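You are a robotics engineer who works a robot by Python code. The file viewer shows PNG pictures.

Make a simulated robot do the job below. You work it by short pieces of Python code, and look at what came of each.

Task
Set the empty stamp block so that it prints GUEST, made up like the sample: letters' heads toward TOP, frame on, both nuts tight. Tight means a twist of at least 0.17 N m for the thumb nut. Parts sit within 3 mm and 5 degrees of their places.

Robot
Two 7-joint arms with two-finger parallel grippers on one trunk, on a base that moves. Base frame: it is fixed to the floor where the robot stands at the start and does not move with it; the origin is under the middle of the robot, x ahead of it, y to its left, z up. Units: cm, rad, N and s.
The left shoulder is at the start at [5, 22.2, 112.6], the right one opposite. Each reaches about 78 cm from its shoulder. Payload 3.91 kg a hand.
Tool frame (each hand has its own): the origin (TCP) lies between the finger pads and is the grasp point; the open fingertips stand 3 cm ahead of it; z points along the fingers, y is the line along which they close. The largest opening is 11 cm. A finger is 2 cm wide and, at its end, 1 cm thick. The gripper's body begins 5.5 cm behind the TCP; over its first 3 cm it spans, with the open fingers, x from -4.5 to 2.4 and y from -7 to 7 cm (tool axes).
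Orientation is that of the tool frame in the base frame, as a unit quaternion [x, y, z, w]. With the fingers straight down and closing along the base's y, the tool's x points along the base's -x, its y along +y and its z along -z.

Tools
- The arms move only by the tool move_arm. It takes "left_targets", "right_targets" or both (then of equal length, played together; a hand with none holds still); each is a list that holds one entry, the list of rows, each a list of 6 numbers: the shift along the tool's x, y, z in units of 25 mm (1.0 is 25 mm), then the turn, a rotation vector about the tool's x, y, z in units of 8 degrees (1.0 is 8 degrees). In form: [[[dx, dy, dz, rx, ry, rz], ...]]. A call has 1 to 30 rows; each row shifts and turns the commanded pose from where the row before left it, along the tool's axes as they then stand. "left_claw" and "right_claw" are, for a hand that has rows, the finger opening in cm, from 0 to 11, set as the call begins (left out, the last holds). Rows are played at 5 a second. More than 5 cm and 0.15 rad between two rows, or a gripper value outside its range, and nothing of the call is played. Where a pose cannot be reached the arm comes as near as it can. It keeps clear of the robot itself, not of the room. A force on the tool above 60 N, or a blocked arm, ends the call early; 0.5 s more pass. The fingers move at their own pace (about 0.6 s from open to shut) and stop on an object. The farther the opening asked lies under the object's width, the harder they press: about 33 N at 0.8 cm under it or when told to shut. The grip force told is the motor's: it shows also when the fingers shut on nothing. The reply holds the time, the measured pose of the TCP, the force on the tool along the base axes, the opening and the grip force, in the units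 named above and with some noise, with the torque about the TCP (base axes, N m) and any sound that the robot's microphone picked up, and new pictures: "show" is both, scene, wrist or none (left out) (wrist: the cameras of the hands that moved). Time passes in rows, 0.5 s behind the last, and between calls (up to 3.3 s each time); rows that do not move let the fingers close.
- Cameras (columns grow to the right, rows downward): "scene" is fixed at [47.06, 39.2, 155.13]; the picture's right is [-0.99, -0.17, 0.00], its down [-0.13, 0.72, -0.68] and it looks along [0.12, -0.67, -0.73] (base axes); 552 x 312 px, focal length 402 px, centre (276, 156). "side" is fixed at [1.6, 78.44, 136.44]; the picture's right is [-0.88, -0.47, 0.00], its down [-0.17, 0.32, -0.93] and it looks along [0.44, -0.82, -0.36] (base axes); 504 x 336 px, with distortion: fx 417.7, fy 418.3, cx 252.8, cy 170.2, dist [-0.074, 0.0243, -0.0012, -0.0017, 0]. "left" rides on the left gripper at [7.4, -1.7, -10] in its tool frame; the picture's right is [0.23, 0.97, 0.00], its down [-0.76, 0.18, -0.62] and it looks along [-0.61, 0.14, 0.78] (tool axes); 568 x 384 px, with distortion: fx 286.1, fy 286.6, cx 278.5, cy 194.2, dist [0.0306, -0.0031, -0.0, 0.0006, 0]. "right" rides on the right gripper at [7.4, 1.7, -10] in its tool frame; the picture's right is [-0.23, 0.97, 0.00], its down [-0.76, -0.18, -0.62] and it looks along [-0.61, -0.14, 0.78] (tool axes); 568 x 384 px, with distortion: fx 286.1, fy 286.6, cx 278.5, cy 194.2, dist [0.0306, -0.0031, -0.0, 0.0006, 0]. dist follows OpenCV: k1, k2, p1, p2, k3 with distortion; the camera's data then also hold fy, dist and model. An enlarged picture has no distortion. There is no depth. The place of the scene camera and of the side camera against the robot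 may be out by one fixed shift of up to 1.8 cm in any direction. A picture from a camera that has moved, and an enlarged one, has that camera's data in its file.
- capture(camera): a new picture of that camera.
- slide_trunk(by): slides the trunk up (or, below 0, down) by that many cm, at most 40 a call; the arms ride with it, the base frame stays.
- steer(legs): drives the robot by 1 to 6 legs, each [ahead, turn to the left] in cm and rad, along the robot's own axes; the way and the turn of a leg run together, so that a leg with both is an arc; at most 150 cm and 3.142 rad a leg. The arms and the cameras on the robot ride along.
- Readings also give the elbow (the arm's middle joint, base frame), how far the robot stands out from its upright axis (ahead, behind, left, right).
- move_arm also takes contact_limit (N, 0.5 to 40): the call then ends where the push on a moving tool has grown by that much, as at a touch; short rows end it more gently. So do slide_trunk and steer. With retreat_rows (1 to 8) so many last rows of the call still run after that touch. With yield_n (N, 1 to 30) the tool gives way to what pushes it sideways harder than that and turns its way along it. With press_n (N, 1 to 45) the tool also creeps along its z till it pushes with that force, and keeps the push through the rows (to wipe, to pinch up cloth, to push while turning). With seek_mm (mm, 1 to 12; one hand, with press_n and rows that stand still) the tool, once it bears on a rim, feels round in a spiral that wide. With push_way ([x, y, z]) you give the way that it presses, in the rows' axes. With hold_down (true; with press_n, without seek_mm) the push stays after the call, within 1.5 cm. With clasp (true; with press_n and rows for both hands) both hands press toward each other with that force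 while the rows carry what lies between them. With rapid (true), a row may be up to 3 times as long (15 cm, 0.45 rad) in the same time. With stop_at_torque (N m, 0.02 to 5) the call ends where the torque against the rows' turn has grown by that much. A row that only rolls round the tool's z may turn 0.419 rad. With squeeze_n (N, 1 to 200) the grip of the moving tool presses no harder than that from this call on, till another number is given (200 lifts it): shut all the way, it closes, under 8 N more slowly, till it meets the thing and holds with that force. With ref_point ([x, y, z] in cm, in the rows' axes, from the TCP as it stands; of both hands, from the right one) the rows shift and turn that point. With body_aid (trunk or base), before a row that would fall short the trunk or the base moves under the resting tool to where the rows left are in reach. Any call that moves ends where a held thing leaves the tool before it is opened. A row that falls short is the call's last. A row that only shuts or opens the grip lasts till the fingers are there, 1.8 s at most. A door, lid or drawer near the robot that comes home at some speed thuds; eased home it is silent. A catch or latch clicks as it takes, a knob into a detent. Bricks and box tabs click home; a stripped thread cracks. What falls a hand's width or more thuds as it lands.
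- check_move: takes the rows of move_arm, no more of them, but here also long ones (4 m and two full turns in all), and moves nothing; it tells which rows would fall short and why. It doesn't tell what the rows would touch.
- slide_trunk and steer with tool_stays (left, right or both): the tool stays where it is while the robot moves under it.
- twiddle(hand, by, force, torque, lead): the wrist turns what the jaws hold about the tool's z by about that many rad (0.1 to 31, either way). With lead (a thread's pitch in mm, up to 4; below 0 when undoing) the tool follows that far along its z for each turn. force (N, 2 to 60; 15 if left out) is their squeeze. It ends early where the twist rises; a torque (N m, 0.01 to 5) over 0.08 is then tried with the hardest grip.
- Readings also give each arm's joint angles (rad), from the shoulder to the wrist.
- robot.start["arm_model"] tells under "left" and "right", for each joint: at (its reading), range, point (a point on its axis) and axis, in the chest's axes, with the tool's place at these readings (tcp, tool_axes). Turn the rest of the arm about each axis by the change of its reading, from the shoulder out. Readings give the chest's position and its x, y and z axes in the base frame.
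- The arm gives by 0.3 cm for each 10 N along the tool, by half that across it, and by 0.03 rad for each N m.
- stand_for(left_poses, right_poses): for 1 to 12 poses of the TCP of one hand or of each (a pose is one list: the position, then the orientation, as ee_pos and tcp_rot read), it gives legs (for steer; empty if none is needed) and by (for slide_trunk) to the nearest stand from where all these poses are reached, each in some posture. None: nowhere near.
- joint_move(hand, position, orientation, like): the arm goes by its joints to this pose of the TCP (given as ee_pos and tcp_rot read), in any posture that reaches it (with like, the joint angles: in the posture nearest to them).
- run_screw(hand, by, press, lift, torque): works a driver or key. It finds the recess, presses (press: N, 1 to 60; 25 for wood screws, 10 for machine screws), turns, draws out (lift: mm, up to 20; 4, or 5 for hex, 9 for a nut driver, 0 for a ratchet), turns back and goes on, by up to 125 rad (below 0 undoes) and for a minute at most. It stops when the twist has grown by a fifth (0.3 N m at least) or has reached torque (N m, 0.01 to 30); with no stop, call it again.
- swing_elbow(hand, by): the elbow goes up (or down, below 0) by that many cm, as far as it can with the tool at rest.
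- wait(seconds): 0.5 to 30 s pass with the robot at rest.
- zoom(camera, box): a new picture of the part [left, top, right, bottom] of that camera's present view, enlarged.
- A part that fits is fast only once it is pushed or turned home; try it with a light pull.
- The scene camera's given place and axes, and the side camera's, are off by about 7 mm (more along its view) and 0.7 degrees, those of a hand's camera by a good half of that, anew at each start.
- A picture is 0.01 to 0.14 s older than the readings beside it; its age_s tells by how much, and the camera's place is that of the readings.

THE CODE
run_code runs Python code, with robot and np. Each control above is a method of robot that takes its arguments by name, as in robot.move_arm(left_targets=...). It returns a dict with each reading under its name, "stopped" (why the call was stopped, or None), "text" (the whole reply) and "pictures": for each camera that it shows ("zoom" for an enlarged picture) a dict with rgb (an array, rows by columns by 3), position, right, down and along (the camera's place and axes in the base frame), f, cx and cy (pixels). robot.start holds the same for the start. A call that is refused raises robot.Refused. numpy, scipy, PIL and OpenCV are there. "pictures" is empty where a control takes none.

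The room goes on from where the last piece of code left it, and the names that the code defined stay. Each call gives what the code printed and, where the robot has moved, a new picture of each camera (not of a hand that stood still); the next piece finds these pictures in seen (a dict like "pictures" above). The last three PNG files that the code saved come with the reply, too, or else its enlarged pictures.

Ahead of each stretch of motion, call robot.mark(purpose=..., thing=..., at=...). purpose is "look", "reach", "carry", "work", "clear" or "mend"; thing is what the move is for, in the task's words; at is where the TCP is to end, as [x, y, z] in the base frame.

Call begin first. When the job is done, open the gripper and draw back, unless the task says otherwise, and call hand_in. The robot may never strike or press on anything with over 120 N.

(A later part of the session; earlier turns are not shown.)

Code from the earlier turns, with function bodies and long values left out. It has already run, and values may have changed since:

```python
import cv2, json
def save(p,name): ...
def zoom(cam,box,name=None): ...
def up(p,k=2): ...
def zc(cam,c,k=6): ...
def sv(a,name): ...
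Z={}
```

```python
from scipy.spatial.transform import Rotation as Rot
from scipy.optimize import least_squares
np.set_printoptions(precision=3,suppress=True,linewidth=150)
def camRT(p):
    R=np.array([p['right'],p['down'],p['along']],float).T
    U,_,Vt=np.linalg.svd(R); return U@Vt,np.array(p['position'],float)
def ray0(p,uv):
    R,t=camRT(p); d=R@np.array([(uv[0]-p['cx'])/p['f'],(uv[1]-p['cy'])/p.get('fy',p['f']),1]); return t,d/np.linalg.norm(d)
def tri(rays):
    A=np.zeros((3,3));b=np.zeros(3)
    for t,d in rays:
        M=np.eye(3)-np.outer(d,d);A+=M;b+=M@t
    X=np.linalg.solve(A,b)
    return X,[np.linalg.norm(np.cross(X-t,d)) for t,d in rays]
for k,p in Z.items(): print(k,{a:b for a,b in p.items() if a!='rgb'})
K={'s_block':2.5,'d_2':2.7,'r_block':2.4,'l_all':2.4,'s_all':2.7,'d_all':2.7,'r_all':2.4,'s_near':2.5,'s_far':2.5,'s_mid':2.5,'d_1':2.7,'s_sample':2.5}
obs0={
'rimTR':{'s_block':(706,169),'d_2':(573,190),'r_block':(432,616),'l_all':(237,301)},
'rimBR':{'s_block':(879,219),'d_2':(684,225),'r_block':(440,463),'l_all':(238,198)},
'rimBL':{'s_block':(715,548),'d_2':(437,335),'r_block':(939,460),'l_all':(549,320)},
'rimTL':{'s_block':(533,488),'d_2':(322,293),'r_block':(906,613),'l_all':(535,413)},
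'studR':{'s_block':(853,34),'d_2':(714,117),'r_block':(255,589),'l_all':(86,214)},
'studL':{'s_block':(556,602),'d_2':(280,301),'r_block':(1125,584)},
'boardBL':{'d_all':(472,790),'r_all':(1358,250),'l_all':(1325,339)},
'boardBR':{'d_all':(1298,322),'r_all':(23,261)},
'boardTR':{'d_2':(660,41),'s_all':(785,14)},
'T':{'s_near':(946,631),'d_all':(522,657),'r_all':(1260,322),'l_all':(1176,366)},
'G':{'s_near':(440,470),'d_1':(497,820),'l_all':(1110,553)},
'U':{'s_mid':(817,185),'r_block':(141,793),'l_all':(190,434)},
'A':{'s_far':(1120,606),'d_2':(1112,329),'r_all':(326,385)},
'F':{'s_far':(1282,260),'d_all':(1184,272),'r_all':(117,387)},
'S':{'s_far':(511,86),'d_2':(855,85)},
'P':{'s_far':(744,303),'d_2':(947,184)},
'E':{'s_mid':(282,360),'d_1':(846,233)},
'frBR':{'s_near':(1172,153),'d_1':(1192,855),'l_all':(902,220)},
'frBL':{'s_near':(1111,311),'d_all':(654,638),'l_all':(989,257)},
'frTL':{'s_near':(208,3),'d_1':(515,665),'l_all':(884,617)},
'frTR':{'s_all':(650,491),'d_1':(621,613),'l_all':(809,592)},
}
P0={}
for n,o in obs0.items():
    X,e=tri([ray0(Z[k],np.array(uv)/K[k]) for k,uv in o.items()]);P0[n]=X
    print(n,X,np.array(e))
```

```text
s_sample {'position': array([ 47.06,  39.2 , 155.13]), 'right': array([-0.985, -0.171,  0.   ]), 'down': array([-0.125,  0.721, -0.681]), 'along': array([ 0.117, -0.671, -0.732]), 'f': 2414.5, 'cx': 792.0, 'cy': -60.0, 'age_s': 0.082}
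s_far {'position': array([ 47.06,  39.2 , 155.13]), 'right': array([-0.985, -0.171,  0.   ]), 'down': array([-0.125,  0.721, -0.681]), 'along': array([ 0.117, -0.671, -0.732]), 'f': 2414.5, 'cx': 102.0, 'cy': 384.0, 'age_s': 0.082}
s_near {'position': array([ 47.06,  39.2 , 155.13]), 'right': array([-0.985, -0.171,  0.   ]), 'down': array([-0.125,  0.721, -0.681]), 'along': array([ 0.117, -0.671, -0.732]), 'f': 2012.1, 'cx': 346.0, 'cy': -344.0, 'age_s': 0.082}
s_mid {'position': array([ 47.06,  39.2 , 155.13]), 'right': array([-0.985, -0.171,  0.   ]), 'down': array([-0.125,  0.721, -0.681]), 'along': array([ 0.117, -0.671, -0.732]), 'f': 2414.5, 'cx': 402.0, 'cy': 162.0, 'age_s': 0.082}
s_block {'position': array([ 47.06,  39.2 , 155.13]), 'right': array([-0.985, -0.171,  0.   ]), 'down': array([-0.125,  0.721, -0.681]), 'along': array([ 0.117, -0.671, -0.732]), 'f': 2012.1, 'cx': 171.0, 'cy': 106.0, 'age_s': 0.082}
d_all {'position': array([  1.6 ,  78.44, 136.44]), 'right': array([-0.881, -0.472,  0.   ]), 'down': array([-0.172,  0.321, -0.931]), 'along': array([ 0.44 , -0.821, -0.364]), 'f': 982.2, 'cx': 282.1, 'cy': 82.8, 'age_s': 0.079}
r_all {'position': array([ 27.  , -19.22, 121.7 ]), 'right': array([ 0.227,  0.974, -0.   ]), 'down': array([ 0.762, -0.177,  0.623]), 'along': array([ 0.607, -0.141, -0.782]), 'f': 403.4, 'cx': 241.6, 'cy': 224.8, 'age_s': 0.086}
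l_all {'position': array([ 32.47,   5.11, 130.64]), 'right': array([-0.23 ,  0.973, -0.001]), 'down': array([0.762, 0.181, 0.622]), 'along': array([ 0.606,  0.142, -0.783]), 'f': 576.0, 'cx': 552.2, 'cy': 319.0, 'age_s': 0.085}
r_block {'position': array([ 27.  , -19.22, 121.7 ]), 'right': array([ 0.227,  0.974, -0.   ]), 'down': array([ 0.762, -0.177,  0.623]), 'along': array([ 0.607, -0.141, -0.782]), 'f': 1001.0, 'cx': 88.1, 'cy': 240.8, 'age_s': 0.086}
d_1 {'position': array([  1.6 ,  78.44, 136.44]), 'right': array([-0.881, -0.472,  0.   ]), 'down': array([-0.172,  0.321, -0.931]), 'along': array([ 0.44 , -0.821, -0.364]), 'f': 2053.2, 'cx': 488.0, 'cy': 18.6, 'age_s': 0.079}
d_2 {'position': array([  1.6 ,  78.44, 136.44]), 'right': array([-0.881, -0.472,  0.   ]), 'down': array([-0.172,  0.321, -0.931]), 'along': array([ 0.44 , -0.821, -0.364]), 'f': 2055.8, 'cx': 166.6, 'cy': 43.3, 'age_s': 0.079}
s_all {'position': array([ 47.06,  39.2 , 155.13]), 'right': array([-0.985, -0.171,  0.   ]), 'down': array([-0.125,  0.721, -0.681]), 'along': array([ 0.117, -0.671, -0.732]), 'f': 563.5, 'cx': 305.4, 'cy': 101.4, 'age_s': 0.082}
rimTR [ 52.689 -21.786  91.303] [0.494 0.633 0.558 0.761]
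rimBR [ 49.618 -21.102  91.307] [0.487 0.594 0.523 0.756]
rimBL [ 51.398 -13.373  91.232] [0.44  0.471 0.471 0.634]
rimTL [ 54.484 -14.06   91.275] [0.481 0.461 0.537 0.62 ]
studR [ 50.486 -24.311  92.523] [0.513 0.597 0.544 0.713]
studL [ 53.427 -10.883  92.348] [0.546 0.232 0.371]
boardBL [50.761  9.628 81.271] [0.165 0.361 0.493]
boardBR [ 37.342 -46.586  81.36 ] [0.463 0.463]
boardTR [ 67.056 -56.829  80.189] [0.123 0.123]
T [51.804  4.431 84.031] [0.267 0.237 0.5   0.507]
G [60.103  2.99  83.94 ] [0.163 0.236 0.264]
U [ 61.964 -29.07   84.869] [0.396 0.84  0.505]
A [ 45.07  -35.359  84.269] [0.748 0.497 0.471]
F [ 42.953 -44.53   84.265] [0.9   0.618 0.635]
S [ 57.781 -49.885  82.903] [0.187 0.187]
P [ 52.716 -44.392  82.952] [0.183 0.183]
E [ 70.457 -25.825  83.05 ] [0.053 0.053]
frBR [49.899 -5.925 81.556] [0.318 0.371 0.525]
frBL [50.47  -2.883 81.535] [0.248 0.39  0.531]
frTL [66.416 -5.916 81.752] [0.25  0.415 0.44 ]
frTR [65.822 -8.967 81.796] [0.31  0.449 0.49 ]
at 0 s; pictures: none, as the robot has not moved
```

```python
CAMOF={'s':'scene','d':'side','r':'right','l':'left'}
for k,p in Z.items(): p['cam']=CAMOF[k[0]]
CORR={c:np.zeros(6) for c in ['scene','side','right','left']}
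def camC(p,corr=None):
    c=(corr or CORR)[p['cam']]
    if '_RT' not in p: p['_RT']=camRT(p)
    R,t=p['_RT']
    return R@Rot.from_rotvec(c[3:]).as_matrix(), t+R@c[:3]
def proj(p,X,corr=None):
    R,t=camC(p,corr); q=(np.asarray(X,float)-t)@R
    return np.stack([p['cx']+p['f']*q[...,0]/q[...,2],p['cy']+p.get('fy',p['f'])*q[...,1]/q[...,2]],-1)
def ray(p,uv):
    R,t=camC(p); d=R@np.array([(uv[0]-p['cx'])/p['f'],(uv[1]-p['cy'])/p.get('fy',p['f']),1]); return t,d/np.linalg.norm(d)
def onz(p,uv,z):
    t,d=ray(p,uv); return t+d*(z-t[2])/d[2]
def ba(obs,P,verbose=True):
    cams=list(CORR); names=list(obs)
    x0=np.concatenate([CORR[c] for c in cams]+[np.zeros(3)]+[P[n] for n in names])
    def unpack(x):
        return {c:x[6*i:6*i+6] for i,c in enumerate(cams)},x[24:27],{n:x[27+3*i:30+3*i] for i,n in enumerate(names)}
    def res(x):
        co,sh,Q=unpack(x); r=[]
        for n in names:
            for k,uv in obs[n].items():
                r.append((proj(Z[k],Q[n],co)*K[k]-np.array(uv))/1.5)
        for c in cams:
            if c in('scene','side'):
                R,_=camRT(robot.start['pictures'][c]); r.append((R@co[c][:3]-sh)/0.5); r.append(co[c][3:]/0.008)
            else:
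                r.append(co[c][:3]/0.25); r.append(co[c][3:]/0.005)
        r.append(sh/0.9)
        return np.concatenate(r)
    s=least_squares(res,x0,loss='soft_l1',f_scale=2)
    co,sh,Q=unpack(s.x)
    if verbose:
        for c in cams: print(c,co[c][:3],np.degrees(co[c][3:]))
        print('shift',sh)
        for n in names: print(n,Q[n],[np.round(proj(Z[k],Q[n],co)*K[k]-np.array(uv),1).tolist() for k,uv in obs[n].items()])
    return co,Q
co,P1=ba(obs0,P0); CORR.update(co)
d=lambda a,b:np.linalg.norm(P1[a]-P1[b])
print(d('studR','studL'),d('rimTR','rimTL'),d('rimTR','rimBR'),d('frBR','frTR'),d('frBR','frBL'),d('boardBL','boardBR'),d('boardBR','boardTR'))
```

```text
scene [-0.487  0.729  0.417] [-0.157 -0.038 -0.208]
side [-0.19   0.851 -0.032] [ 0.353 -0.34  -0.457]
right [ 0.034  0.333 -0.139] [-0.153 -0.31   0.077]
left [ 0.01  -0.308  0.084] [-0.127  0.408  0.557]
shift [ 0.191  0.311 -0.691]
rimTR [ 53.239 -21.695  90.646] [[-0.1, -0.7], [-1.4, -1.5], [-0.7, -0.9], [2.0, -1.4]]
rimBR [ 50.129 -20.995  90.66 ] [[-1.4, -0.1], [0.7, -0.4], [0.4, 0.1], [0.3, -2.1]]
rimBL [ 51.916 -13.171  90.623] [[-0.6, 0.0], [0.2, 0.0], [0.5, -0.6], [-1.3, 0.2]]
rimTL [ 55.039 -13.879  90.648] [[0.5, 1.0], [0.5, 0.3], [-0.1, 0.9], [-0.6, 0.8]]
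studR [ 51.028 -24.265  91.868] [[-0.3, -0.9], [1.2, 0.6], [0.3, -0.4], [0.4, 1.1]]
studL [ 54.16  -10.617  91.843] [[0.5, -0.2], [-0.2, 0.6], [0.0, 0.5]]
boardBL [51.152  9.973 80.841] [[-0.4, -0.3], [-0.1, -0.9], [-0.3, 0.3]]
boardBR [ 38.1   -47.182  81.136] [[-0.4, -0.1], [-0.1, -0.2]]
boardTR [ 66.896 -53.613  81.379] [[-0.3, 0.2], [0.8, -0.7]]
T [52.249  4.836 83.495] [[0.5, -0.1], [-0.3, 0.8], [-0.2, 1.6], [0.4, 0.0]]
G [60.355  3.619 83.573] [[0.1, -0.5], [0.9, 1.0], [1.1, 3.9]]
U [ 62.712 -29.4    83.519] [[0.1, -0.4], [-0.2, -0.5], [0.7, 0.8]]
A [ 45.81  -35.494  83.689] [[0.2, -0.5], [0.4, 0.8], [1.0, 1.2]]
F [ 43.663 -44.76   83.798] [[0.0, 1.2], [0.1, -1.6], [-1.4, 1.1]]
S [ 57.918 -47.142  83.844] [[-0.0, 0.0], [0.0, -0.0]]
P [ 52.979 -41.974  83.773] [[0.2, -0.1], [-0.3, 0.2]]
E [ 70.367 -23.857  83.653] [[0.1, -0.1], [-0.1, 0.1]]
frBR [50.09  -5.275 81.309] [[-0.4, 1.3], [-0.0, -0.9], [-1.5, -1.0]]
frBL [50.671 -2.217 81.28 ] [[0.0, -0.2], [-2.3, -0.3], [0.0, -1.6]]
frTL [66.673 -5.327 81.303] [[0.2, 0.4], [-0.3, -0.1], [-0.9, 0.2]]
frTR [66.057 -8.33  81.363] [[-0.2, 1.3], [0.0, -0.2], [-0.5, -0.1]]
14.002136457970614 8.020612757752211 3.18770301018764 16.25710695551201 3.112476611204514 58.62692395496681 29.50590271682694
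at 0 s; pictures: none, as the robot has not moved
```

```python
def gam(a,g=0.55): return (255*(a/255.)**g).astype(np.uint8)
def zk(name,c,k=6,upk=None):
    cam=CAMOF[name[0]]; p=zc(cam,c,k); p['cam']=cam; Z[name]=p
    K[name]=upk or {'scene':2.5,'side':2.7,'left':2.4,'right':2.4}[cam]
    return up(p,K[name])
sv(gam(zk('s_base',(400,260),2.5)),'a.png')
sv(gam(zk('d_full',(252,168),1.001)),'b.png')
sv(gam(up(robot.start['pictures']['right'],2.4)),'c.png')
def qdown(yaw):
    # yaw: direction (deg, base) of the tool's x axis; fingers straight down
    a=np.radians(yaw); x=np.array([np.cos(a),np.sin(a),0]); z=np.array([0,0,-1.]); return Rot.from_matrix(np.array([x,np.cross(z,x),z]).T)
poses=[[*P1[n][:2],85]+list(qdown(y).as_quat()) for n,y in [('T',-140),('G',110),('U',80),('E',10),('S',-110)]]+[[69,-15,84.3]+list(qdown(-103).as_quat()),[52.6,-17.4,98]+list(qdown(-103).as_quat())]
r=robot.stand_for(right_poses=poses); print(r)
```

```text
{'stopped': None, 'text': 'legs: [[22.5, 0.0]]\nby: 0.0', 'legs': [[22.5, 0.0]], 'by': 0.0, 'pictures': {}}
at 0 s; pictures: scene, side, a.png, b.png, c.png
```

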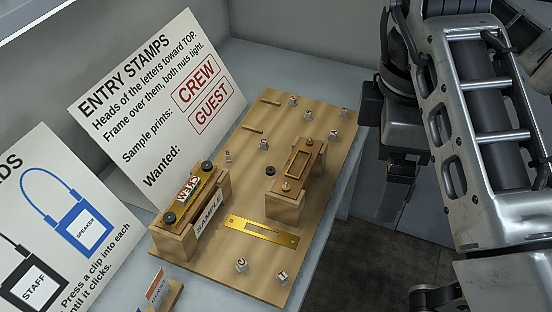

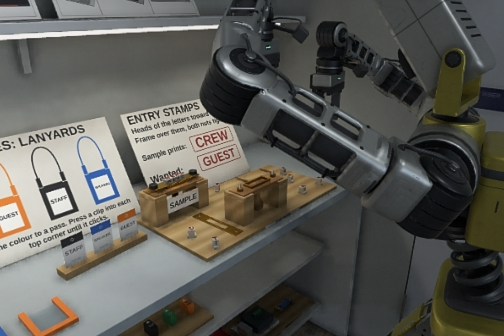

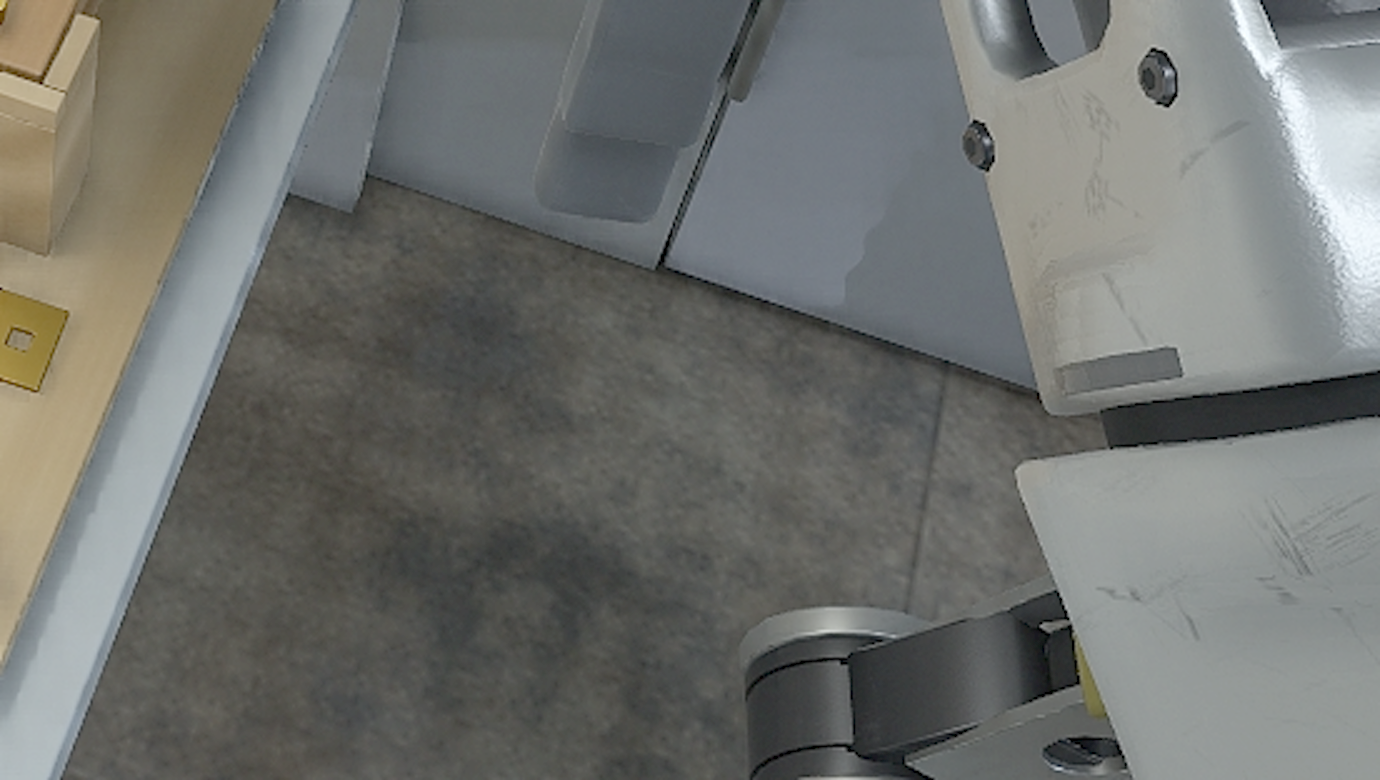

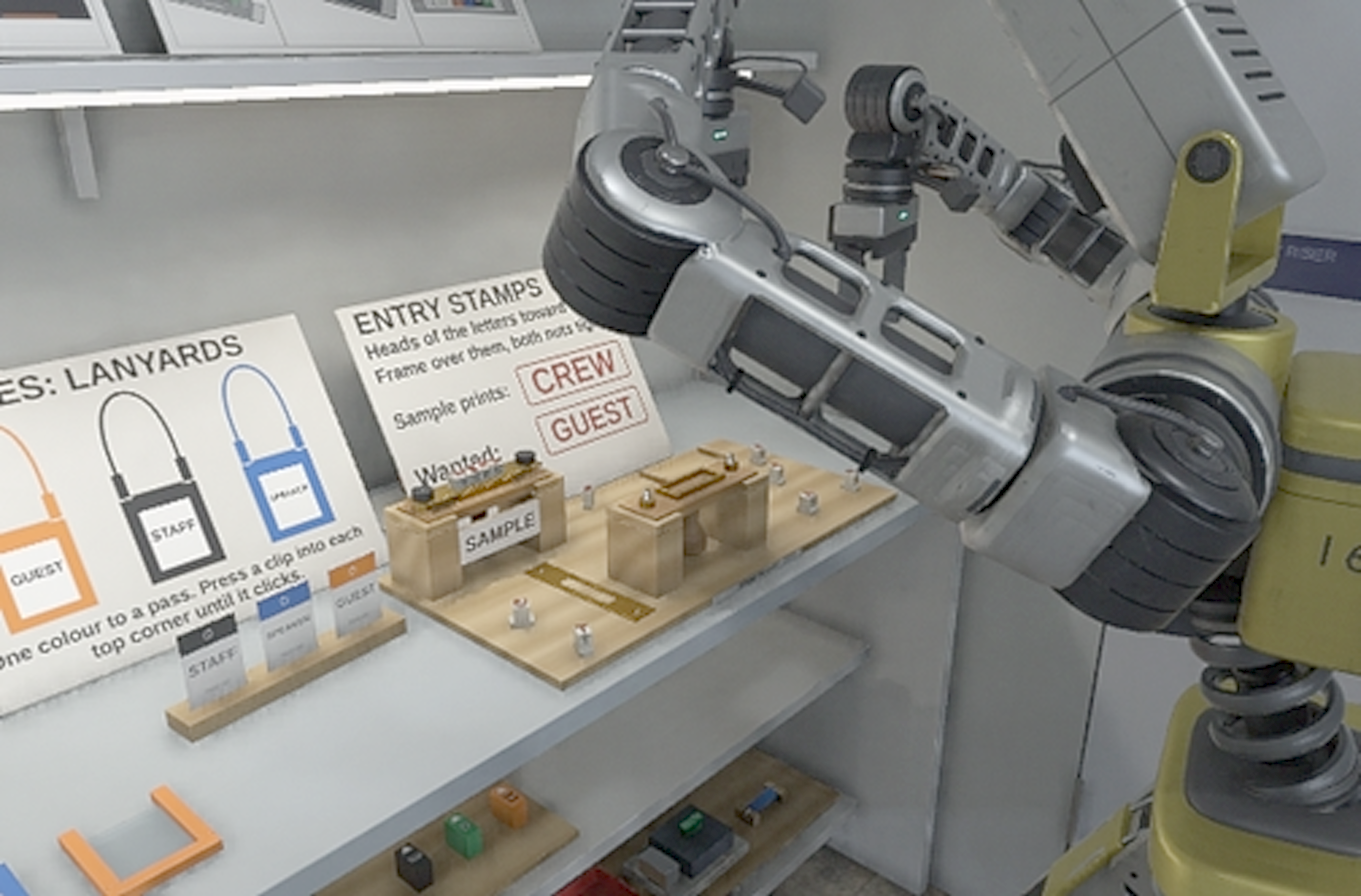

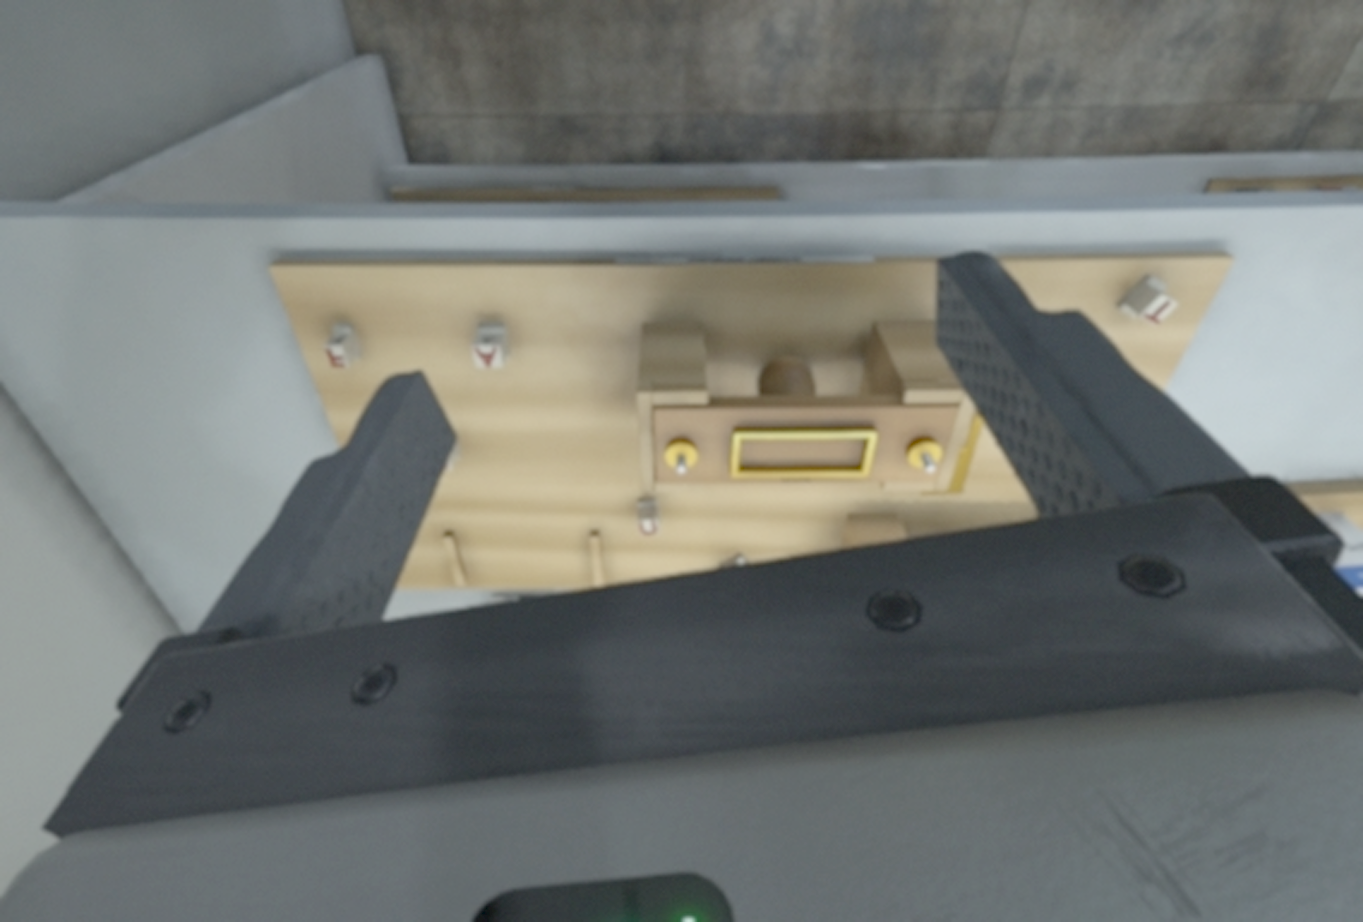

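```python
ax=P1['studL']-P1['studR']; ax[2]=0; ax/=np.linalg.norm(ax); nn=np.array([ax[1],-ax[0],0])
C0=(P1['studL']+P1['studR'])/2
def nb(X): return np.array([X@nn,X@ax,X[2]])
def T2(o):
    X,e=tri([ray(Z[k],np.array(uv)/K[k]) for k,uv in o.items()]); return X,np.array(e)
sv(gam(zk('s_full',(276,156),1.001),0.7),'a.png')
print('block',nb(C0))
for n,o in {'signTL':{'s_all':(34,97),'d_full':(334,310)},'signBR':{'s_all':(718,78),'d_2':(414,126)},'sampleNutR':{'s_all':(563,307),'d_1':(520,54)},'sampleNutL':{'s_all':(421,503),'d_all':(127,315)},
  'sampPostBR_top':{'s_sample':(1274,48),'d_1':(721,170)},'sampPostBR_bot':{'s_sample':(1323,412),'d_1':(734,513)},
  'sidepanel':{'s_base':(353,212),'d_full':(930,893)}}.items():
    X,e=T2(o); print(n,X,nb(X),e)
X=onz(Z['s_mid'],np.array([923,609])/2.5,82.1); print('nut',X,nb(X))
for uv in [(368,175),(660,268)]: X=onz(Z['s_base'],np.array(uv)/2.5,0); print('wall',X,nb(X))
for z in (10,15): print(onz(Z['s_base'],np.array((742,660))/2.5,z))
for n in 'GUEST': print(n,nb(P1[n]))
```

```text
block [55.162 -5.237 91.855]
signTL [ 94.614  -8.857 106.367] [ 94.198  12.526 106.367] [0.083 0.083]
signBR [ 70.568 -45.887  80.701] [ 79.043 -28.944  80.701] [0.003 0.003]
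sampleNutR [ 71.095 -12.367  91.986] [72.06   3.846 91.986] [0.005 0.005]
sampleNutL [74.288  1.146 91.858] [72.15  17.731 91.858] [0.012 0.012]
sampPostBR_top [ 67.061 -14.095  89.44 ] [68.514  1.259 89.44 ] [0.015 0.015]
sampPostBR_bot [ 66.97  -13.977  81.156] [68.4    1.354 81.156] [0.006 0.006]
sidepanel [ 33.152 -67.625   0.215] [ 47.436 -58.498   0.215] [0.771 0.771]
nut [ 59.522 -21.79   82.1  ] [62.888 -7.927 82.1  ]
wall [ 32.8   -70.543   0.   ] [ 47.745 -61.421   0.   ]
wall [ 11.811 -66.187   0.   ] [ 26.313 -61.869   0.   ]
[  9.966 -32.483  10.   ]
[ 11.266 -29.988  15.   ]
G [58.017 17.025 83.573]
U [ 67.698 -14.63   83.519]
E [73.92  -7.516 83.653]
S [ 66.994 -32.996  83.844]
T [49.844 16.399 83.495]
at 0 s; pictures: a.png
```

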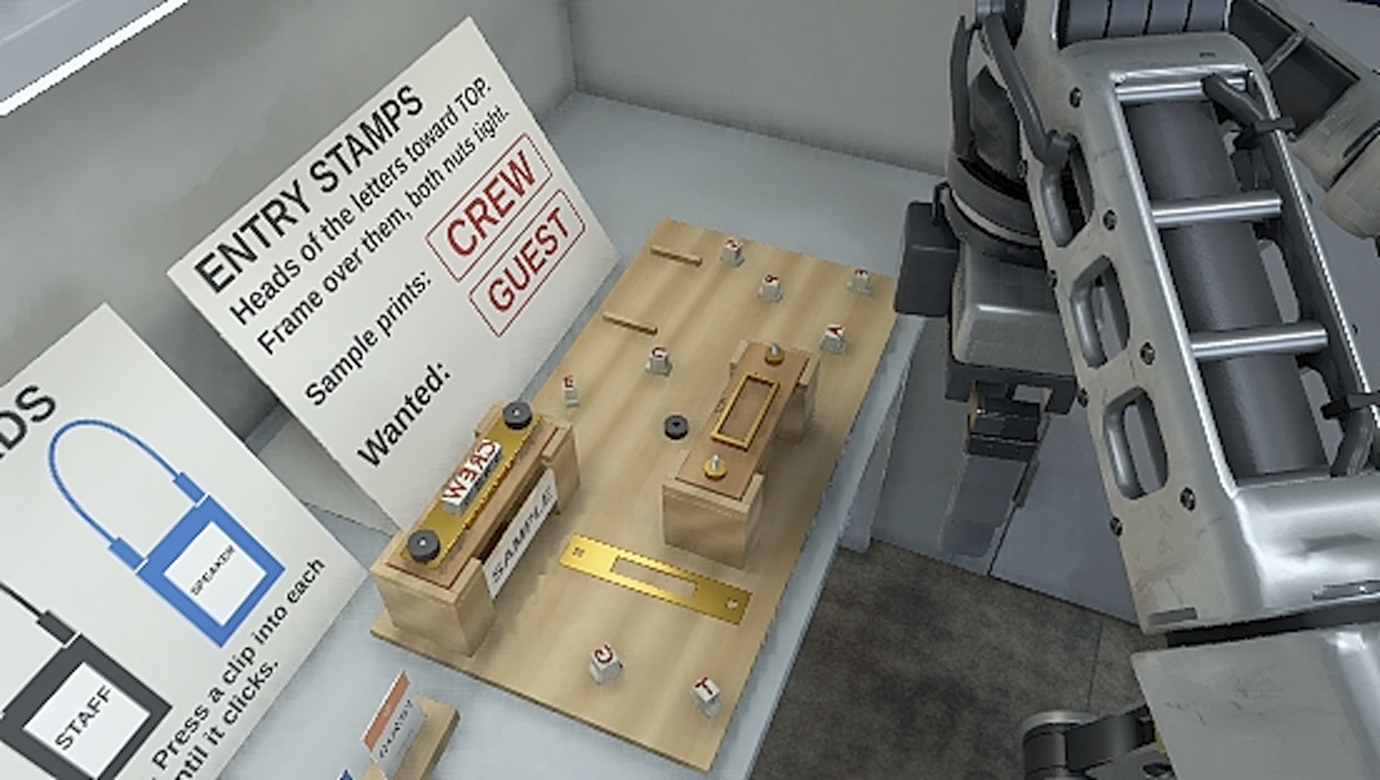

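```python
from scipy.ndimage import map_coordinates, gaussian_filter
# upper shelf light strip
def plane(k,a,b):
    t,d1=ray(Z[k],np.array(a)/K[k]);_,d2=ray(Z[k],np.array(b)/K[k]);n=np.cross(d1,d2);n/=np.linalg.norm(n);return n,n@t
n1,c1=plane('s_full',(0,106),(170,0));n2,c2=plane('d_full',(0,102),(590,80))
for y in (10,-30): X=np.linalg.solve([n1,n2,[0,1,0]],[c1,c2,y]);print('strip',X,nb(X))
tops={'G':('s_near',[(457,407),(511,482),(420,535),(369,456)]), # first two: head side
'T':('s_near',[(878,620),(948,568),(1015,642),(945,698)]),
'S':('s_far',[(455,91),(494,57),(566,80),(530,116)]),
'U':('s_mid',[(875,162),(849,223),(759,207),(784,147)]),
'E':('s_mid',[(326,391),(251,403),(238,331),(310,320)])}
PR={'zb':np.array([81.1]),'ld':np.array([1.7,2.45,0.6,2.4,0.0])}
for n,(k,c) in tops.items():
    Q=np.array([onz(Z[k],np.array(u)/K[k],83.5) for u in c]); h=(Q[0]+Q[1]-Q[2]-Q[3])/2; w=(Q[0]-Q[1]+Q[3]-Q[2])/2
    print(n,Q.mean(0),np.degrees(np.arctan2(h[1],h[0])),np.linalg.norm(h),np.linalg.norm(w))
    PR['p'+n]=np.array([*Q.mean(0)[:2],np.arctan2(h[1],h[0])]);PR['w'+n]=np.array([np.linalg.norm(w)])
def Rz(a): c,s=np.cos(a),np.sin(a); return np.array([[c,-s,0],[s,c,0],[0,0,1]])
def rect(a,b,z,o=(0,0)):
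    c=np.array([[a,b,z],[a,-b,z],[-a,-b,z],[-a,b,z]])+[o[0],o[1],0]; return [(c[i],c[(i+1)%4]) for i in range(4)]
def verts(a,b,z0,z1): return [(np.array([i*a,j*b,z0]),np.array([i*a,j*b,z1])) for i in(1,-1) for j in(1,-1)]
def circ(r,z,o=(0,0),n=16):
    a=np.arange(n+1)*2*np.pi/n; r=r/np.cos(np.pi/n)**0.66; c=np.c_[o[0]+r*np.cos(a),o[1]+r*np.sin(a),np.full(n+1,z)]; return [(c[i],c[i+1]) for i in range(n)]
def g_letter(n,P):
    D,L,hf,H,dw=P['ld'];w=P['w'+n][0];wb=w-dw
    s=rect(D/2,wb/2,H)+verts(D/2,wb/2,hf,H)+verts(L/2,w/2,0,hf)+rect(L/2,w/2,0)
    for i in(1,-1):
        s.append((np.array([i*L/2,w/2,hf]),np.array([i*L/2,-w/2,hf])))
        for j in(1,-1): s.append((np.array([i*L/2,j*w/2,hf]),np.array([i*D/2,j*w/2,hf])))
    return np.array(s),[([-D/2,-wb/2,hf-.05],[D/2,wb/2,H]),([-L/2,-w/2,0],[L/2,w/2,hf])]
PR['pB']=np.array([C0[0],C0[1],np.arctan2(nn[1],nn[0])]);PR['zB']=np.array([90.64]);PR['bd']=np.array([1.6,4.0,1.3,3.7,0.6,7.0,0.85,0.0])
def g_block(P):
    ao,bo,ai,bi,hr,sd,rc,zc_=P['bd']  # z=0: rim top
    s=rect(ao,bo,0)+rect(ai,bi,0)+rect(ao,bo,-hr)+circ(rc,zc_,(0,sd))+circ(rc,zc_,(0,-sd))
    bx=[([ai,-bo,-hr-.2],[ao,bo,0]),([-ao,-bo,-hr-.2],[-ai,bo,0]),([-ao,bi,-hr-.2],[ao,bo,0]),([-ao,-bo,-hr-.2],[ao,-bi,0]),([-.36,sd-.36,0],[.36,sd+.36,1.4]),([-.36,-sd-.36,0],[.36,-sd+.36,1.4])]
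    return np.array(s),bx
fc=np.mean([P1[k] for k in('frBR','frBL','frTL','frTR')],0); fa=P1['frTL']+P1['frTR']-P1['frBL']-P1['frBR']
PR['pF']=np.array([fc[0],fc[1],np.arctan2(fa[1],fa[0])-np.pi/2]);PR['fd']=np.array([1.55,8.15,0.9,3.7,0.18,7.0,0.37])
def g_frame(P):
    ao,bo,ai,bi,t,sd,h=P['fd']
    s=rect(ao,bo,t)+rect(ai,bi,t)+rect(h,h,t,(0,sd))+rect(h,h,t,(0,-sd))+rect(ao,bo,0)+rect(ai,bi,0)
    return np.array(s),[([ai,-bo,-.1],[ao,bo,t]),([-ao,-bo,-.1],[-ai,bo,t]),([-ao,bi,-.1],[ao,bo,t]),([-ao,-bo,-.1],[ao,-bi,t])]
OBJ={}
def flat(key,zf): return lambda P:(Rz(P[key][2]),np.array([P[key][0],P[key][1],zf(P)]))
for n in 'GUEST': OBJ[n]=((lambda P,n=n:g_letter(n,P)),flat('p'+n,lambda P:P['zb'][0]))
OBJ['B']=(g_block,flat('pB',lambda P:P['zB'][0]));OBJ['F']=(g_frame,flat('pF',lambda P:P['zb'][0]))
for c in CORR: PR['c_'+c]=CORR[c].copy()
def camP(k,P):
    p=Z[k]
    if '_RT' not in p: p['_RT']=camRT(p)
    R,t=p['_RT'];c=P['c_'+p['cam']]
    if 'n_'+str(p.get('stop')) in P and p['cam'] in('left','right'): c=c+P['n_'+str(p['stop'])]
    return R@Rot.from_rotvec(c[3:]).as_matrix(),t+R@c[:3]
def pj(k,X,P=None):
    P=P or PR;p=Z[k];R,t=camP(k,P);q=(np.asarray(X,float)-t)@R
    return np.stack([p['cx']+p['f']*q[...,0]/q[...,2],p['cy']+p['f']*q[...,1]/q[...,2]],-1)
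def rayk(k,uv):
    p=Z[k];R,t=camP(k,PR);uv=np.array(uv)/K[k];d=R@np.array([(uv[0]-p['cx'])/p['f'],(uv[1]-p['cy'])/p['f'],1]);return t,d/np.linalg.norm(d)
def atz(k,uv,z): t,d=rayk(k,uv);return t+d*(z-t[2])/d[2]
def wsegs(o,P):
    s,_=OBJ[o][0](P);R,t=OBJ[o][1](P);return s@R.T+t
def hidden(X,cam,objs,P):
    h=np.zeros(len(X),bool)
    for o in objs:
        _,bx=OBJ[o][0](P);R,t=OBJ[o][1](P);a=(X-t)@R;d=(cam-X)@R;d=np.where(abs(d)<1e-9,1e-9,d)
        for lo,hi in bx:
            t1=(np.array(lo)+.004-a)/d;t2=(np.array(hi)-.004-a)/d
            tn=np.minimum(t1,t2).max(1);tf=np.maximum(t1,t2).min(1);h|=(tf>np.maximum(tn,0))&(tn<1)
    return h
def samples(k,o,occ=(),step=4,edges=None):
    S=wsegs(o,PR);U=pj(k,S);I=[];T=[]
    for i,(a,b) in enumerate(U):
        if edges is not None and i not in edges: continue
        L=np.linalg.norm(b-a)
        if L<4 or L>5000: continue
        m=min(3.5 if Z[k]['cam'] in('scene','side') else 7,L/2);n=max(1,int((L-2*m)/step)+1)
        ts=np.linspace(m/L,1-m/L,n) if n>1 else [0.5]
        I+=[i]*n;T+=list(ts)
    I=np.array(I,int);T=np.array(T);X=S[I,0]*(1-T[:,None])+S[I,1]*T[:,None];uv=pj(k,X);H,W=Z[k]['rgb'].shape[:2]
    ok=~hidden(X,camP(k,PR)[1],[o]+list(occ),PR)&(uv[:,0]>8)&(uv[:,0]<W-8)&(uv[:,1]>8)&(uv[:,1]<H-8)
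    d=U[I,1]-U[I,0];d/=np.linalg.norm(d,axis=1)[:,None]
    return I[ok],T[ok],uv[ok],d[ok]
MEAS={}
def measure(k,o,r=3,occ=(),edges=None,thr=2.0,sig=None,step=4):
    I,T,uv,d=samples(k,o,occ,step,edges);nr=np.c_[-d[:,1],d[:,0]];p=Z[k]
    if len(I)==0: MEAS.pop((k,o),None);return 0
    if '_g' not in p:
        sg=0.6 if p['cam'] in('scene','side') else 1.0
        p['_g']=gaussian_filter(np.asarray(p['rgb'],float),(sg,sg,0))
    im=p['_g'];ss=np.arange(-r-.5,r+.51,0.25);al=np.array([-2,-1,0,1,2])
    pts=uv[:,None,None]+ss[None,:,None,None]*nr[:,None,None]+al[None,None,:,None]*d[:,None,None]-0.5
    v=np.stack([map_coordinates(im[...,c],[pts[...,1],pts[...,0]],order=3,mode='nearest') for c in range(3)],-1).mean(2)
    g=np.linalg.norm(v[:,2:]-v[:,:-2],axis=-1)*2/1.73;s2=ss[1:-1]
    pk=np.zeros_like(g,bool);pk[:,1:-1]=(g[:,1:-1]>=g[:,2:])&(g[:,1:-1]>g[:,:-2])
    sc=g*pk*np.exp(-0.5*(s2/(0.7*r))**2);j=np.clip(sc.argmax(1),1,len(s2)-2);ii=np.arange(len(j))
    a,b,c=g[ii,j-1],g[ii,j],g[ii,j+1];off=s2[j]+0.25*np.clip(0.5*(a-c)/(a-2*b+c-1e-9),-1,1)
    red=((v[...,0]>1.45*v[...,1])&(v[...,2]>0.75*v[...,1])&(v[...,0]>45)).any(1)
    ok=(sc.max(1)>0)&(b>thr)&~red
    MEAS[(k,o)]=dict(I=I[ok],T=T[ok],m=(uv+off[:,None]*nr)[ok],n=nr[ok],sig=sig or (0.6 if p['cam'] in('scene','side') else 1.0))
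    return ok.sum()
def eres(key,P,S=None):
    k,o=key;M=MEAS[key];S=wsegs(o,P) if S is None else S;T=M['T'][:,None]
    return ((pj(k,S[M['I'],0]*(1-T)+S[M['I'],1]*T,P)-M['m'])*M['n']).sum(1)
def solve(free,keys,extra=None,cov=False):
    sz=[len(PR[f]) for f in free];ix=np.r_[0,np.cumsum(sz)];x0=np.concatenate([PR[f] for f in free])
    def un(x):
        P=dict(PR);P.update({f:(x0+x)[ix[i]:ix[i+1]] for i,f in enumerate(free)});return P
    def res(x):
        P=un(x);SS={o:wsegs(o,P) for o in {k[1] for k in keys}}
        r=np.concatenate([eres(k,P,SS[k[1]])/MEAS[k]['sig'] for k in keys]) if keys else np.zeros(0)
        r=np.sign(r)*np.sqrt(np.log1p(r*r))
        return np.r_[r,extra(P)] if extra else r
    s=least_squares(res,np.zeros(len(x0)),x_scale='jac',diff_step=None,max_nfev=40)
    PR.update(un(s.x))
    sd=np.sqrt(np.diag(np.linalg.pinv(s.jac.T@s.jac)))
    return {f:sd[ix[i]:ix[i+1]] for i,f in enumerate(free)}
def overlay(k,objs,occ=(),kk=None,crop=None,pts=True,g=0.8):
    kk=kk or K[k];a=gam(up(Z[k],kk),g).copy();allu=[]
    for o in objs:
        I,T,uv,d=samples(k,o,[x for x in list(objs)+list(occ) if x!=o],step=1.5);allu.append(uv)
        for u in uv: cv2.circle(a,tuple(np.round((u*kk-.5)*16).astype(int).tolist()),10,(0,255,0),-1,cv2.LINE_AA,4)
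        if pts and (k,o) in MEAS:
            for u in MEAS[(k,o)]['m']: cv2.circle(a,tuple(np.round((u*kk-.5)*16).astype(int).tolist()),18,(255,0,255),-1,cv2.LINE_AA,4)
    if crop:
        c=(np.concatenate(allu[:1]).mean(0)*kk).astype(int);a=np.pad(a,((crop,crop),(crop,crop),(0,0)));a=a[c[1]+crop//2:c[1]+crop*3//2,c[0]+crop//2:c[0]+crop*3//2]
    return a
def aim(name,X,k=6):
    cam=CAMOF[name[0]];full={'scene':'s_full','side':'d_full'}[cam]
    p=dict(robot.start['pictures'][cam]);p['cam']=cam;R,t=camP(full,PR);q=(np.array(X)-t)@R
    uv=cv2.projectPoints(q[None],np.zeros(3),np.zeros(3),np.array([[p['f'],0,p['cx']],[0,p.get('fy',p['f']),p['cy']],[0,0,1]]),np.array(p.get('dist',np.zeros(5)),float))[0].ravel()
    return zk(name,uv,k)
for n in 'GUEST':
    aim('s_'+n,[*PR['p'+n][:2],82.3])
    if n!='U': aim('d_'+n,[*PR['p'+n][:2],82.3])
LK=[(c+n,n) for n in 'GUEST' for c in('s_','d_') if c+n in Z]
SK=[k for k in LK if k[0][0]=='s']
for r in(3,2,1.5):
    for k in SK: measure(*k,r=r,step=2)
    sd=solve(['ld']+[a+n for n in 'GUEST' for a in 'pw'],SK)
print({k:v for k,v in PR.items()},sd)
sv(np.vstack([np.hstack([overlay('s_'+n,[n],kk=4,crop=440) for n in 'GUE']),np.hstack([overlay('s_'+n,[n],kk=4,crop=440) for n in 'ST']+[overlay('d_G',['G'],kk=4,crop=440)])]),'a.png')
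```

```text
strip [ 83.557  10.    131.035] [ 79.205  28.433 131.035]
strip [ 74.874 -30.    131.177] [ 79.687 -12.496 131.177]
G [60.38   3.588 83.5  ] -137.01958145058654 1.584492019022083 1.5705624695404439
T [52.247  4.852 83.5  ] -40.802299805490435 1.5762945952220875 1.374108948640039
S [ 57.965 -47.568  83.5  ] -17.39218078569612 1.5069319773749896 1.2489566926325009
U [ 62.722 -29.416  83.5  ] 176.63227761291833 1.5474336204330068 1.466314304502171
E [ 70.423 -23.968  83.5  ] 112.95360713535467 1.6191170085906514 1.1896174995946411
{'zb': array([81.1]), 'ld': array([ 1.572,  2.362,  0.646,  2.303, -0.013]), 'pG': array([60.412,  3.565, -2.398]), 'wG': array([1.624]), 'pT': array([52.249,  4.812, -0.703]), 'wT': array([1.382]), 'pS': array([ 57.964, -47.566,  -0.406]), 'wS': array([1.315]), 'pU': array([ 62.732, -29.501,   3.054]), 'wU': array([1.481]), 'pE': array([ 70.445, -24.018,   1.977]), 'wE': array([1.16]), 'pB': array([ 52.594, -17.441,  -0.226]), 'zB': array([90.64]), 'bd': array([1.6 , 4.  , 1.3 , 3.7 , 0.6 , 7.  , 0.85, 0.  ]), 'pF': array([58.373, -5.287, -1.761]), 'fd': array([1.55, 8.15, 0.9 , 3.7 , 0.18, 7.  , 0.37]), 'c_scene': array([-0.487,  0.729,  0.417, -0.003, -0.001, -0.004]), 'c_side': array([-0.19 ,  0.851, -0.032,  0.006, -0.006, -0.008]), 'c_right': array([ 0.034,  0.333, -0.139, -0.003, -0.005,  0.001]), 'c_left': array([ 0.01 , -0.308,  0.084, -0.002,  0.007,  0.01 ])} {'ld': array([0.004, 0.005, 0.008, 0.007, 0.007]), 'pG': array([0.003, 0.004, 0.003]), 'wG': array([0.009]), 'pU': array([0.004, 0.01 , 0.005]), 'wU': array([0.019]), 'pE': array([0.004, 0.008, 0.005]), 'wE': array([0.009]), 'pS': array([0.005, 0.011, 0.008]), 'wS': array([0.016]), 'pT': array([0.003, 0.004, 0.003]), 'wT': array([0.007])}
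at 0 s; pictures: a.png
```

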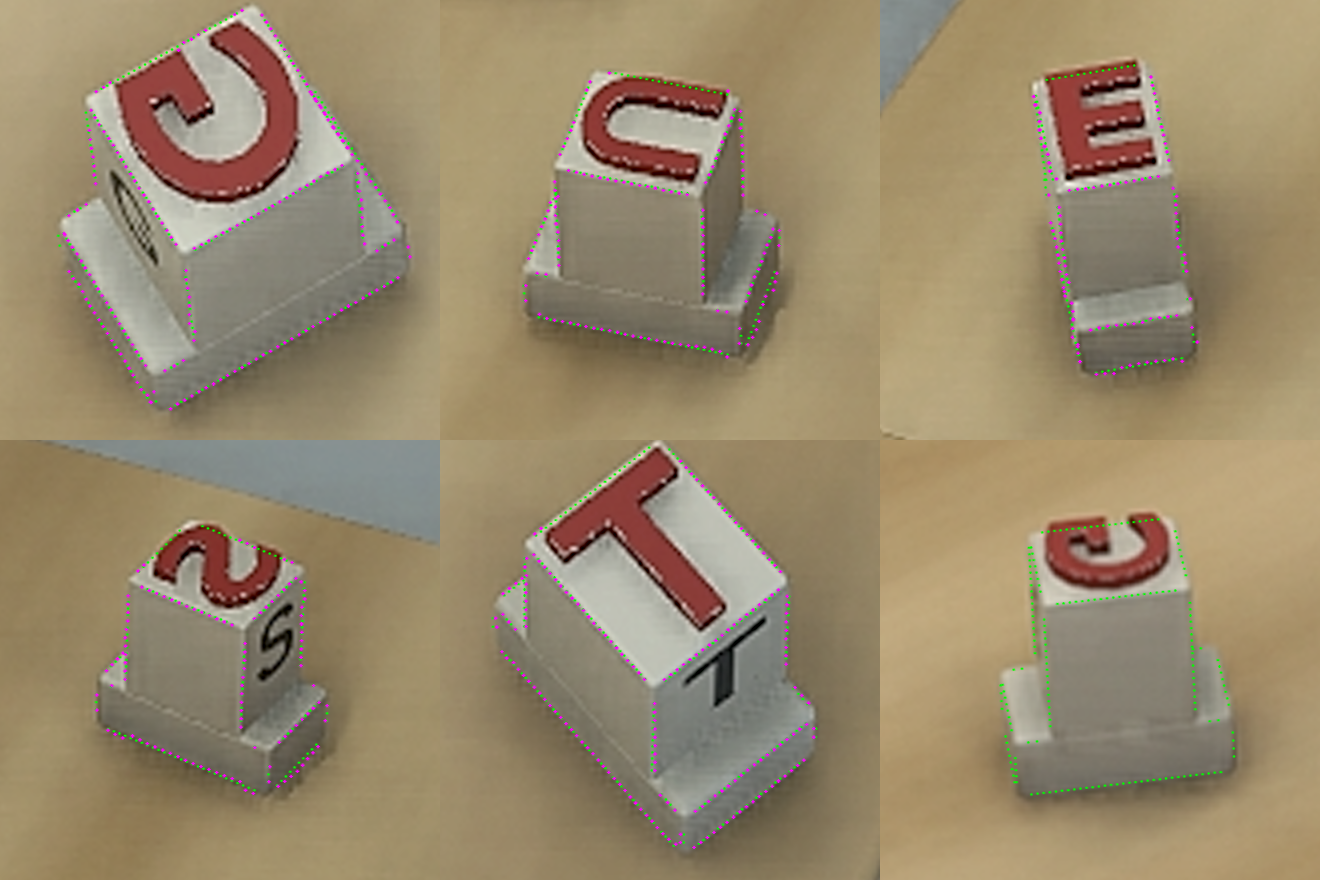

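```python
import time
LAST=robot.start; STOP=0
def pose(r,h='right'): return Rot.from_quat(r[h+'_tcp_rot']),np.array(r[h+'_ee_pos'],float)
print(repr(LAST['right_ee_pos']),repr(LAST['right_tcp_rot']),robot.start['pictures']['right']['position'].tolist(),Z['r_block']['position'].tolist(),Z['r_block']['along'].tolist())
MOUNT={}
for h in('left','right'):
    R,t=pose(robot.start,h);Rc,tc=camRT(robot.start['pictures'][h]);MOUNT[h]=(R.as_matrix().T@Rc,R.inv().apply(tc-t));print(MOUNT[h])
def aim(name,X,k=6):
    cam=CAMOF[name[0]];p=robot.start['pictures'][cam]
    if cam in MOUNT:
        R,t=pose(LAST,cam);R,t=R.as_matrix()@MOUNT[cam][0],t+R.apply(MOUNT[cam][1])
    else: R,t=camRT(p)
    c=PR['c_'+cam];R,t=R@Rot.from_rotvec(c[3:]).as_matrix(),t+R@c[:3];q=(np.array(X,float)-t)@R
    uv=cv2.projectPoints(q[None],np.zeros(3),np.zeros(3),np.array([[p['f'],0,p['cx']],[0,p.get('fy',p['f']),p['cy']],[0,0,1]]),np.array(p.get('dist',np.zeros(5)),float))[0].ravel()
    a=zk(name,uv,k);Z[name]['stop']=STOP;return a
cB=[*PR['pB'][:2],90.8];cF=[*PR['pF'][:2],81.2]
aim('s_B',cB,5.5);aim('d_B',cB);aim('r_B',cB,4);aim('l_B',cB,3.6)
aim('s_F',cF);aim('d_F',cF);aim('l_F',cF,4)
aim('l_G',[*PR['pG'][:2],82.3]);aim('l_T',[*PR['pT'][:2],82.3]);aim('r_T',[*PR['pT'][:2],82.3]);aim('r_U',[*PR['pU'][:2],82.3]);aim('l_U',[*PR['pU'][:2],82.3])
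KEYS=LK+[(c+'_B','B') for c in 'sdrl']+[(c+'_F','F') for c in 'sdl']+[('l_G','G'),('l_T','T'),('r_T','T'),('r_U','U'),('l_U','U')]
def prior(P):
    r=[]
    for c in('scene','side'): r+=[P['c_'+c][:3]/1.0,P['c_'+c][3:]/0.008]
    for c in('left','right'): r+=[P['c_'+c][:3]/0.25,P['c_'+c][3:]/0.005]
    for k in P:
        if k.startswith('n_'): r+=[P[k][:3]/0.01,P[k][3:]/0.0005]
    return np.concatenate(r)
t0=time.time()
for r in(3,2):
    for k in KEYS: measure(*k,r=r,step=3)
    sd=solve(['ld','zb','pB','zB','bd','pF','fd']+[a+n for n in 'GUEST' for a in 'pw']+['c_'+c for c in CORR],KEYS,prior)
print(time.time()-t0)
for k in sd: print(k,PR[k],sd[k])
print({k:round(float(np.median(abs(eres(k,PR)))),2) for k in KEYS})
sv(overlay('s_B',['B']),'a.png');sv(overlay('r_B',['B']),'b.png');sv(overlay('s_F',['F']),'c.png')
```

```text
[34.45, -21.18, 111.58] [0.0, 1.0, 0.0, 0.001] [27.0, -19.22, 121.7] [27.0, -19.22, 121.7] [0.6069, -0.1412, -0.7821]
(array([[ 0.228, -0.762, -0.606],
       [ 0.974,  0.178,  0.142],
       [-0.001, -0.623,  0.782]]), array([  7.363,  -1.585, -10.007]))
(array([[-0.227, -0.763, -0.605],
       [ 0.974, -0.177, -0.141],
       [ 0.001, -0.622,  0.783]]), array([  7.43 ,   1.96 , -10.135]))
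6.725091934204102
ld [ 1.591  2.378  0.686  2.366 -0.034] [0.013 0.019 0.008 0.019 0.006]
zb [80.796] [0.402]
pB [ 52.807 -17.688  -0.222] [0.256 0.22  0.003]
zB [90.459] [0.335]
bd [1.598 4.042 1.289 3.699 0.794 7.044 0.907 0.026] [0.013 0.032 0.01  0.029 0.008 0.056 0.008 0.006]
pF [58.668 -5.508 -1.763] [0.288 0.196 0.003]
fd [1.58  8.223 0.885 3.766 0.268 7.042 0.399] [0.012 0.064 0.007 0.03  0.004 0.055 0.005]
pG [60.682  3.439 -2.397] [0.301 0.203 0.004]
wG [1.617] [0.015]
pU [ 63.14  -29.843   3.057] [0.327 0.293 0.005]
wU [1.459] [0.014]
pE [ 70.901 -24.358   1.97 ] [0.375 0.272 0.006]
wE [1.156] [0.012]
pS [ 58.392 -47.996  -0.408] [0.315 0.407 0.008]
wS [1.282] [0.018]
pT [52.44   4.686 -0.703] [0.251 0.197 0.004]
wT [1.377] [0.012]
c_scene [-0.036  0.47   0.07  -0.004 -0.008 -0.002] [0.284 0.202 0.405 0.001 0.002 0.002]
c_side [ 0.041  0.599 -0.559  0.004 -0.008 -0.006] [0.318 0.253 0.672 0.    0.003 0.001]
c_right [ 0.013  0.394 -0.211 -0.004 -0.011 -0.001] [0.213 0.177 0.179 0.001 0.002 0.002]
c_left [ 0.005 -0.347  0.191 -0.003  0.005  0.007] [0.182 0.178 0.173 0.001 0.002 0.002]
{('s_G', 'G'): 0.16, ('d_G', 'G'): 0.44, ('s_U', 'U'): 0.19, ('s_E', 'E'): 0.34, ('d_E', 'E'): 0.17, ('s_S', 'S'): 0.23, ('d_S', 'S'): 0.17, ('s_T', 'T'): 0.16, ('d_T', 'T'): 0.18, ('s_B', 'B'): 0.33, ('d_B', 'B'): 0.21, ('r_B', 'B'): 0.22, ('l_B', 'B'): 0.14, ('s_F', 'F'): 0.25, ('d_F', 'F'): 0.17, ('l_F', 'F'): 0.52, ('l_G', 'G'): 0.29, ('l_T', 'T'): 0.18, ('r_T', 'T'): 0.2, ('r_U', 'U'): 0.26, ('l_U', 'U'): 0.26}
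at 0 s; pictures: a.png, b.png, c.png
```

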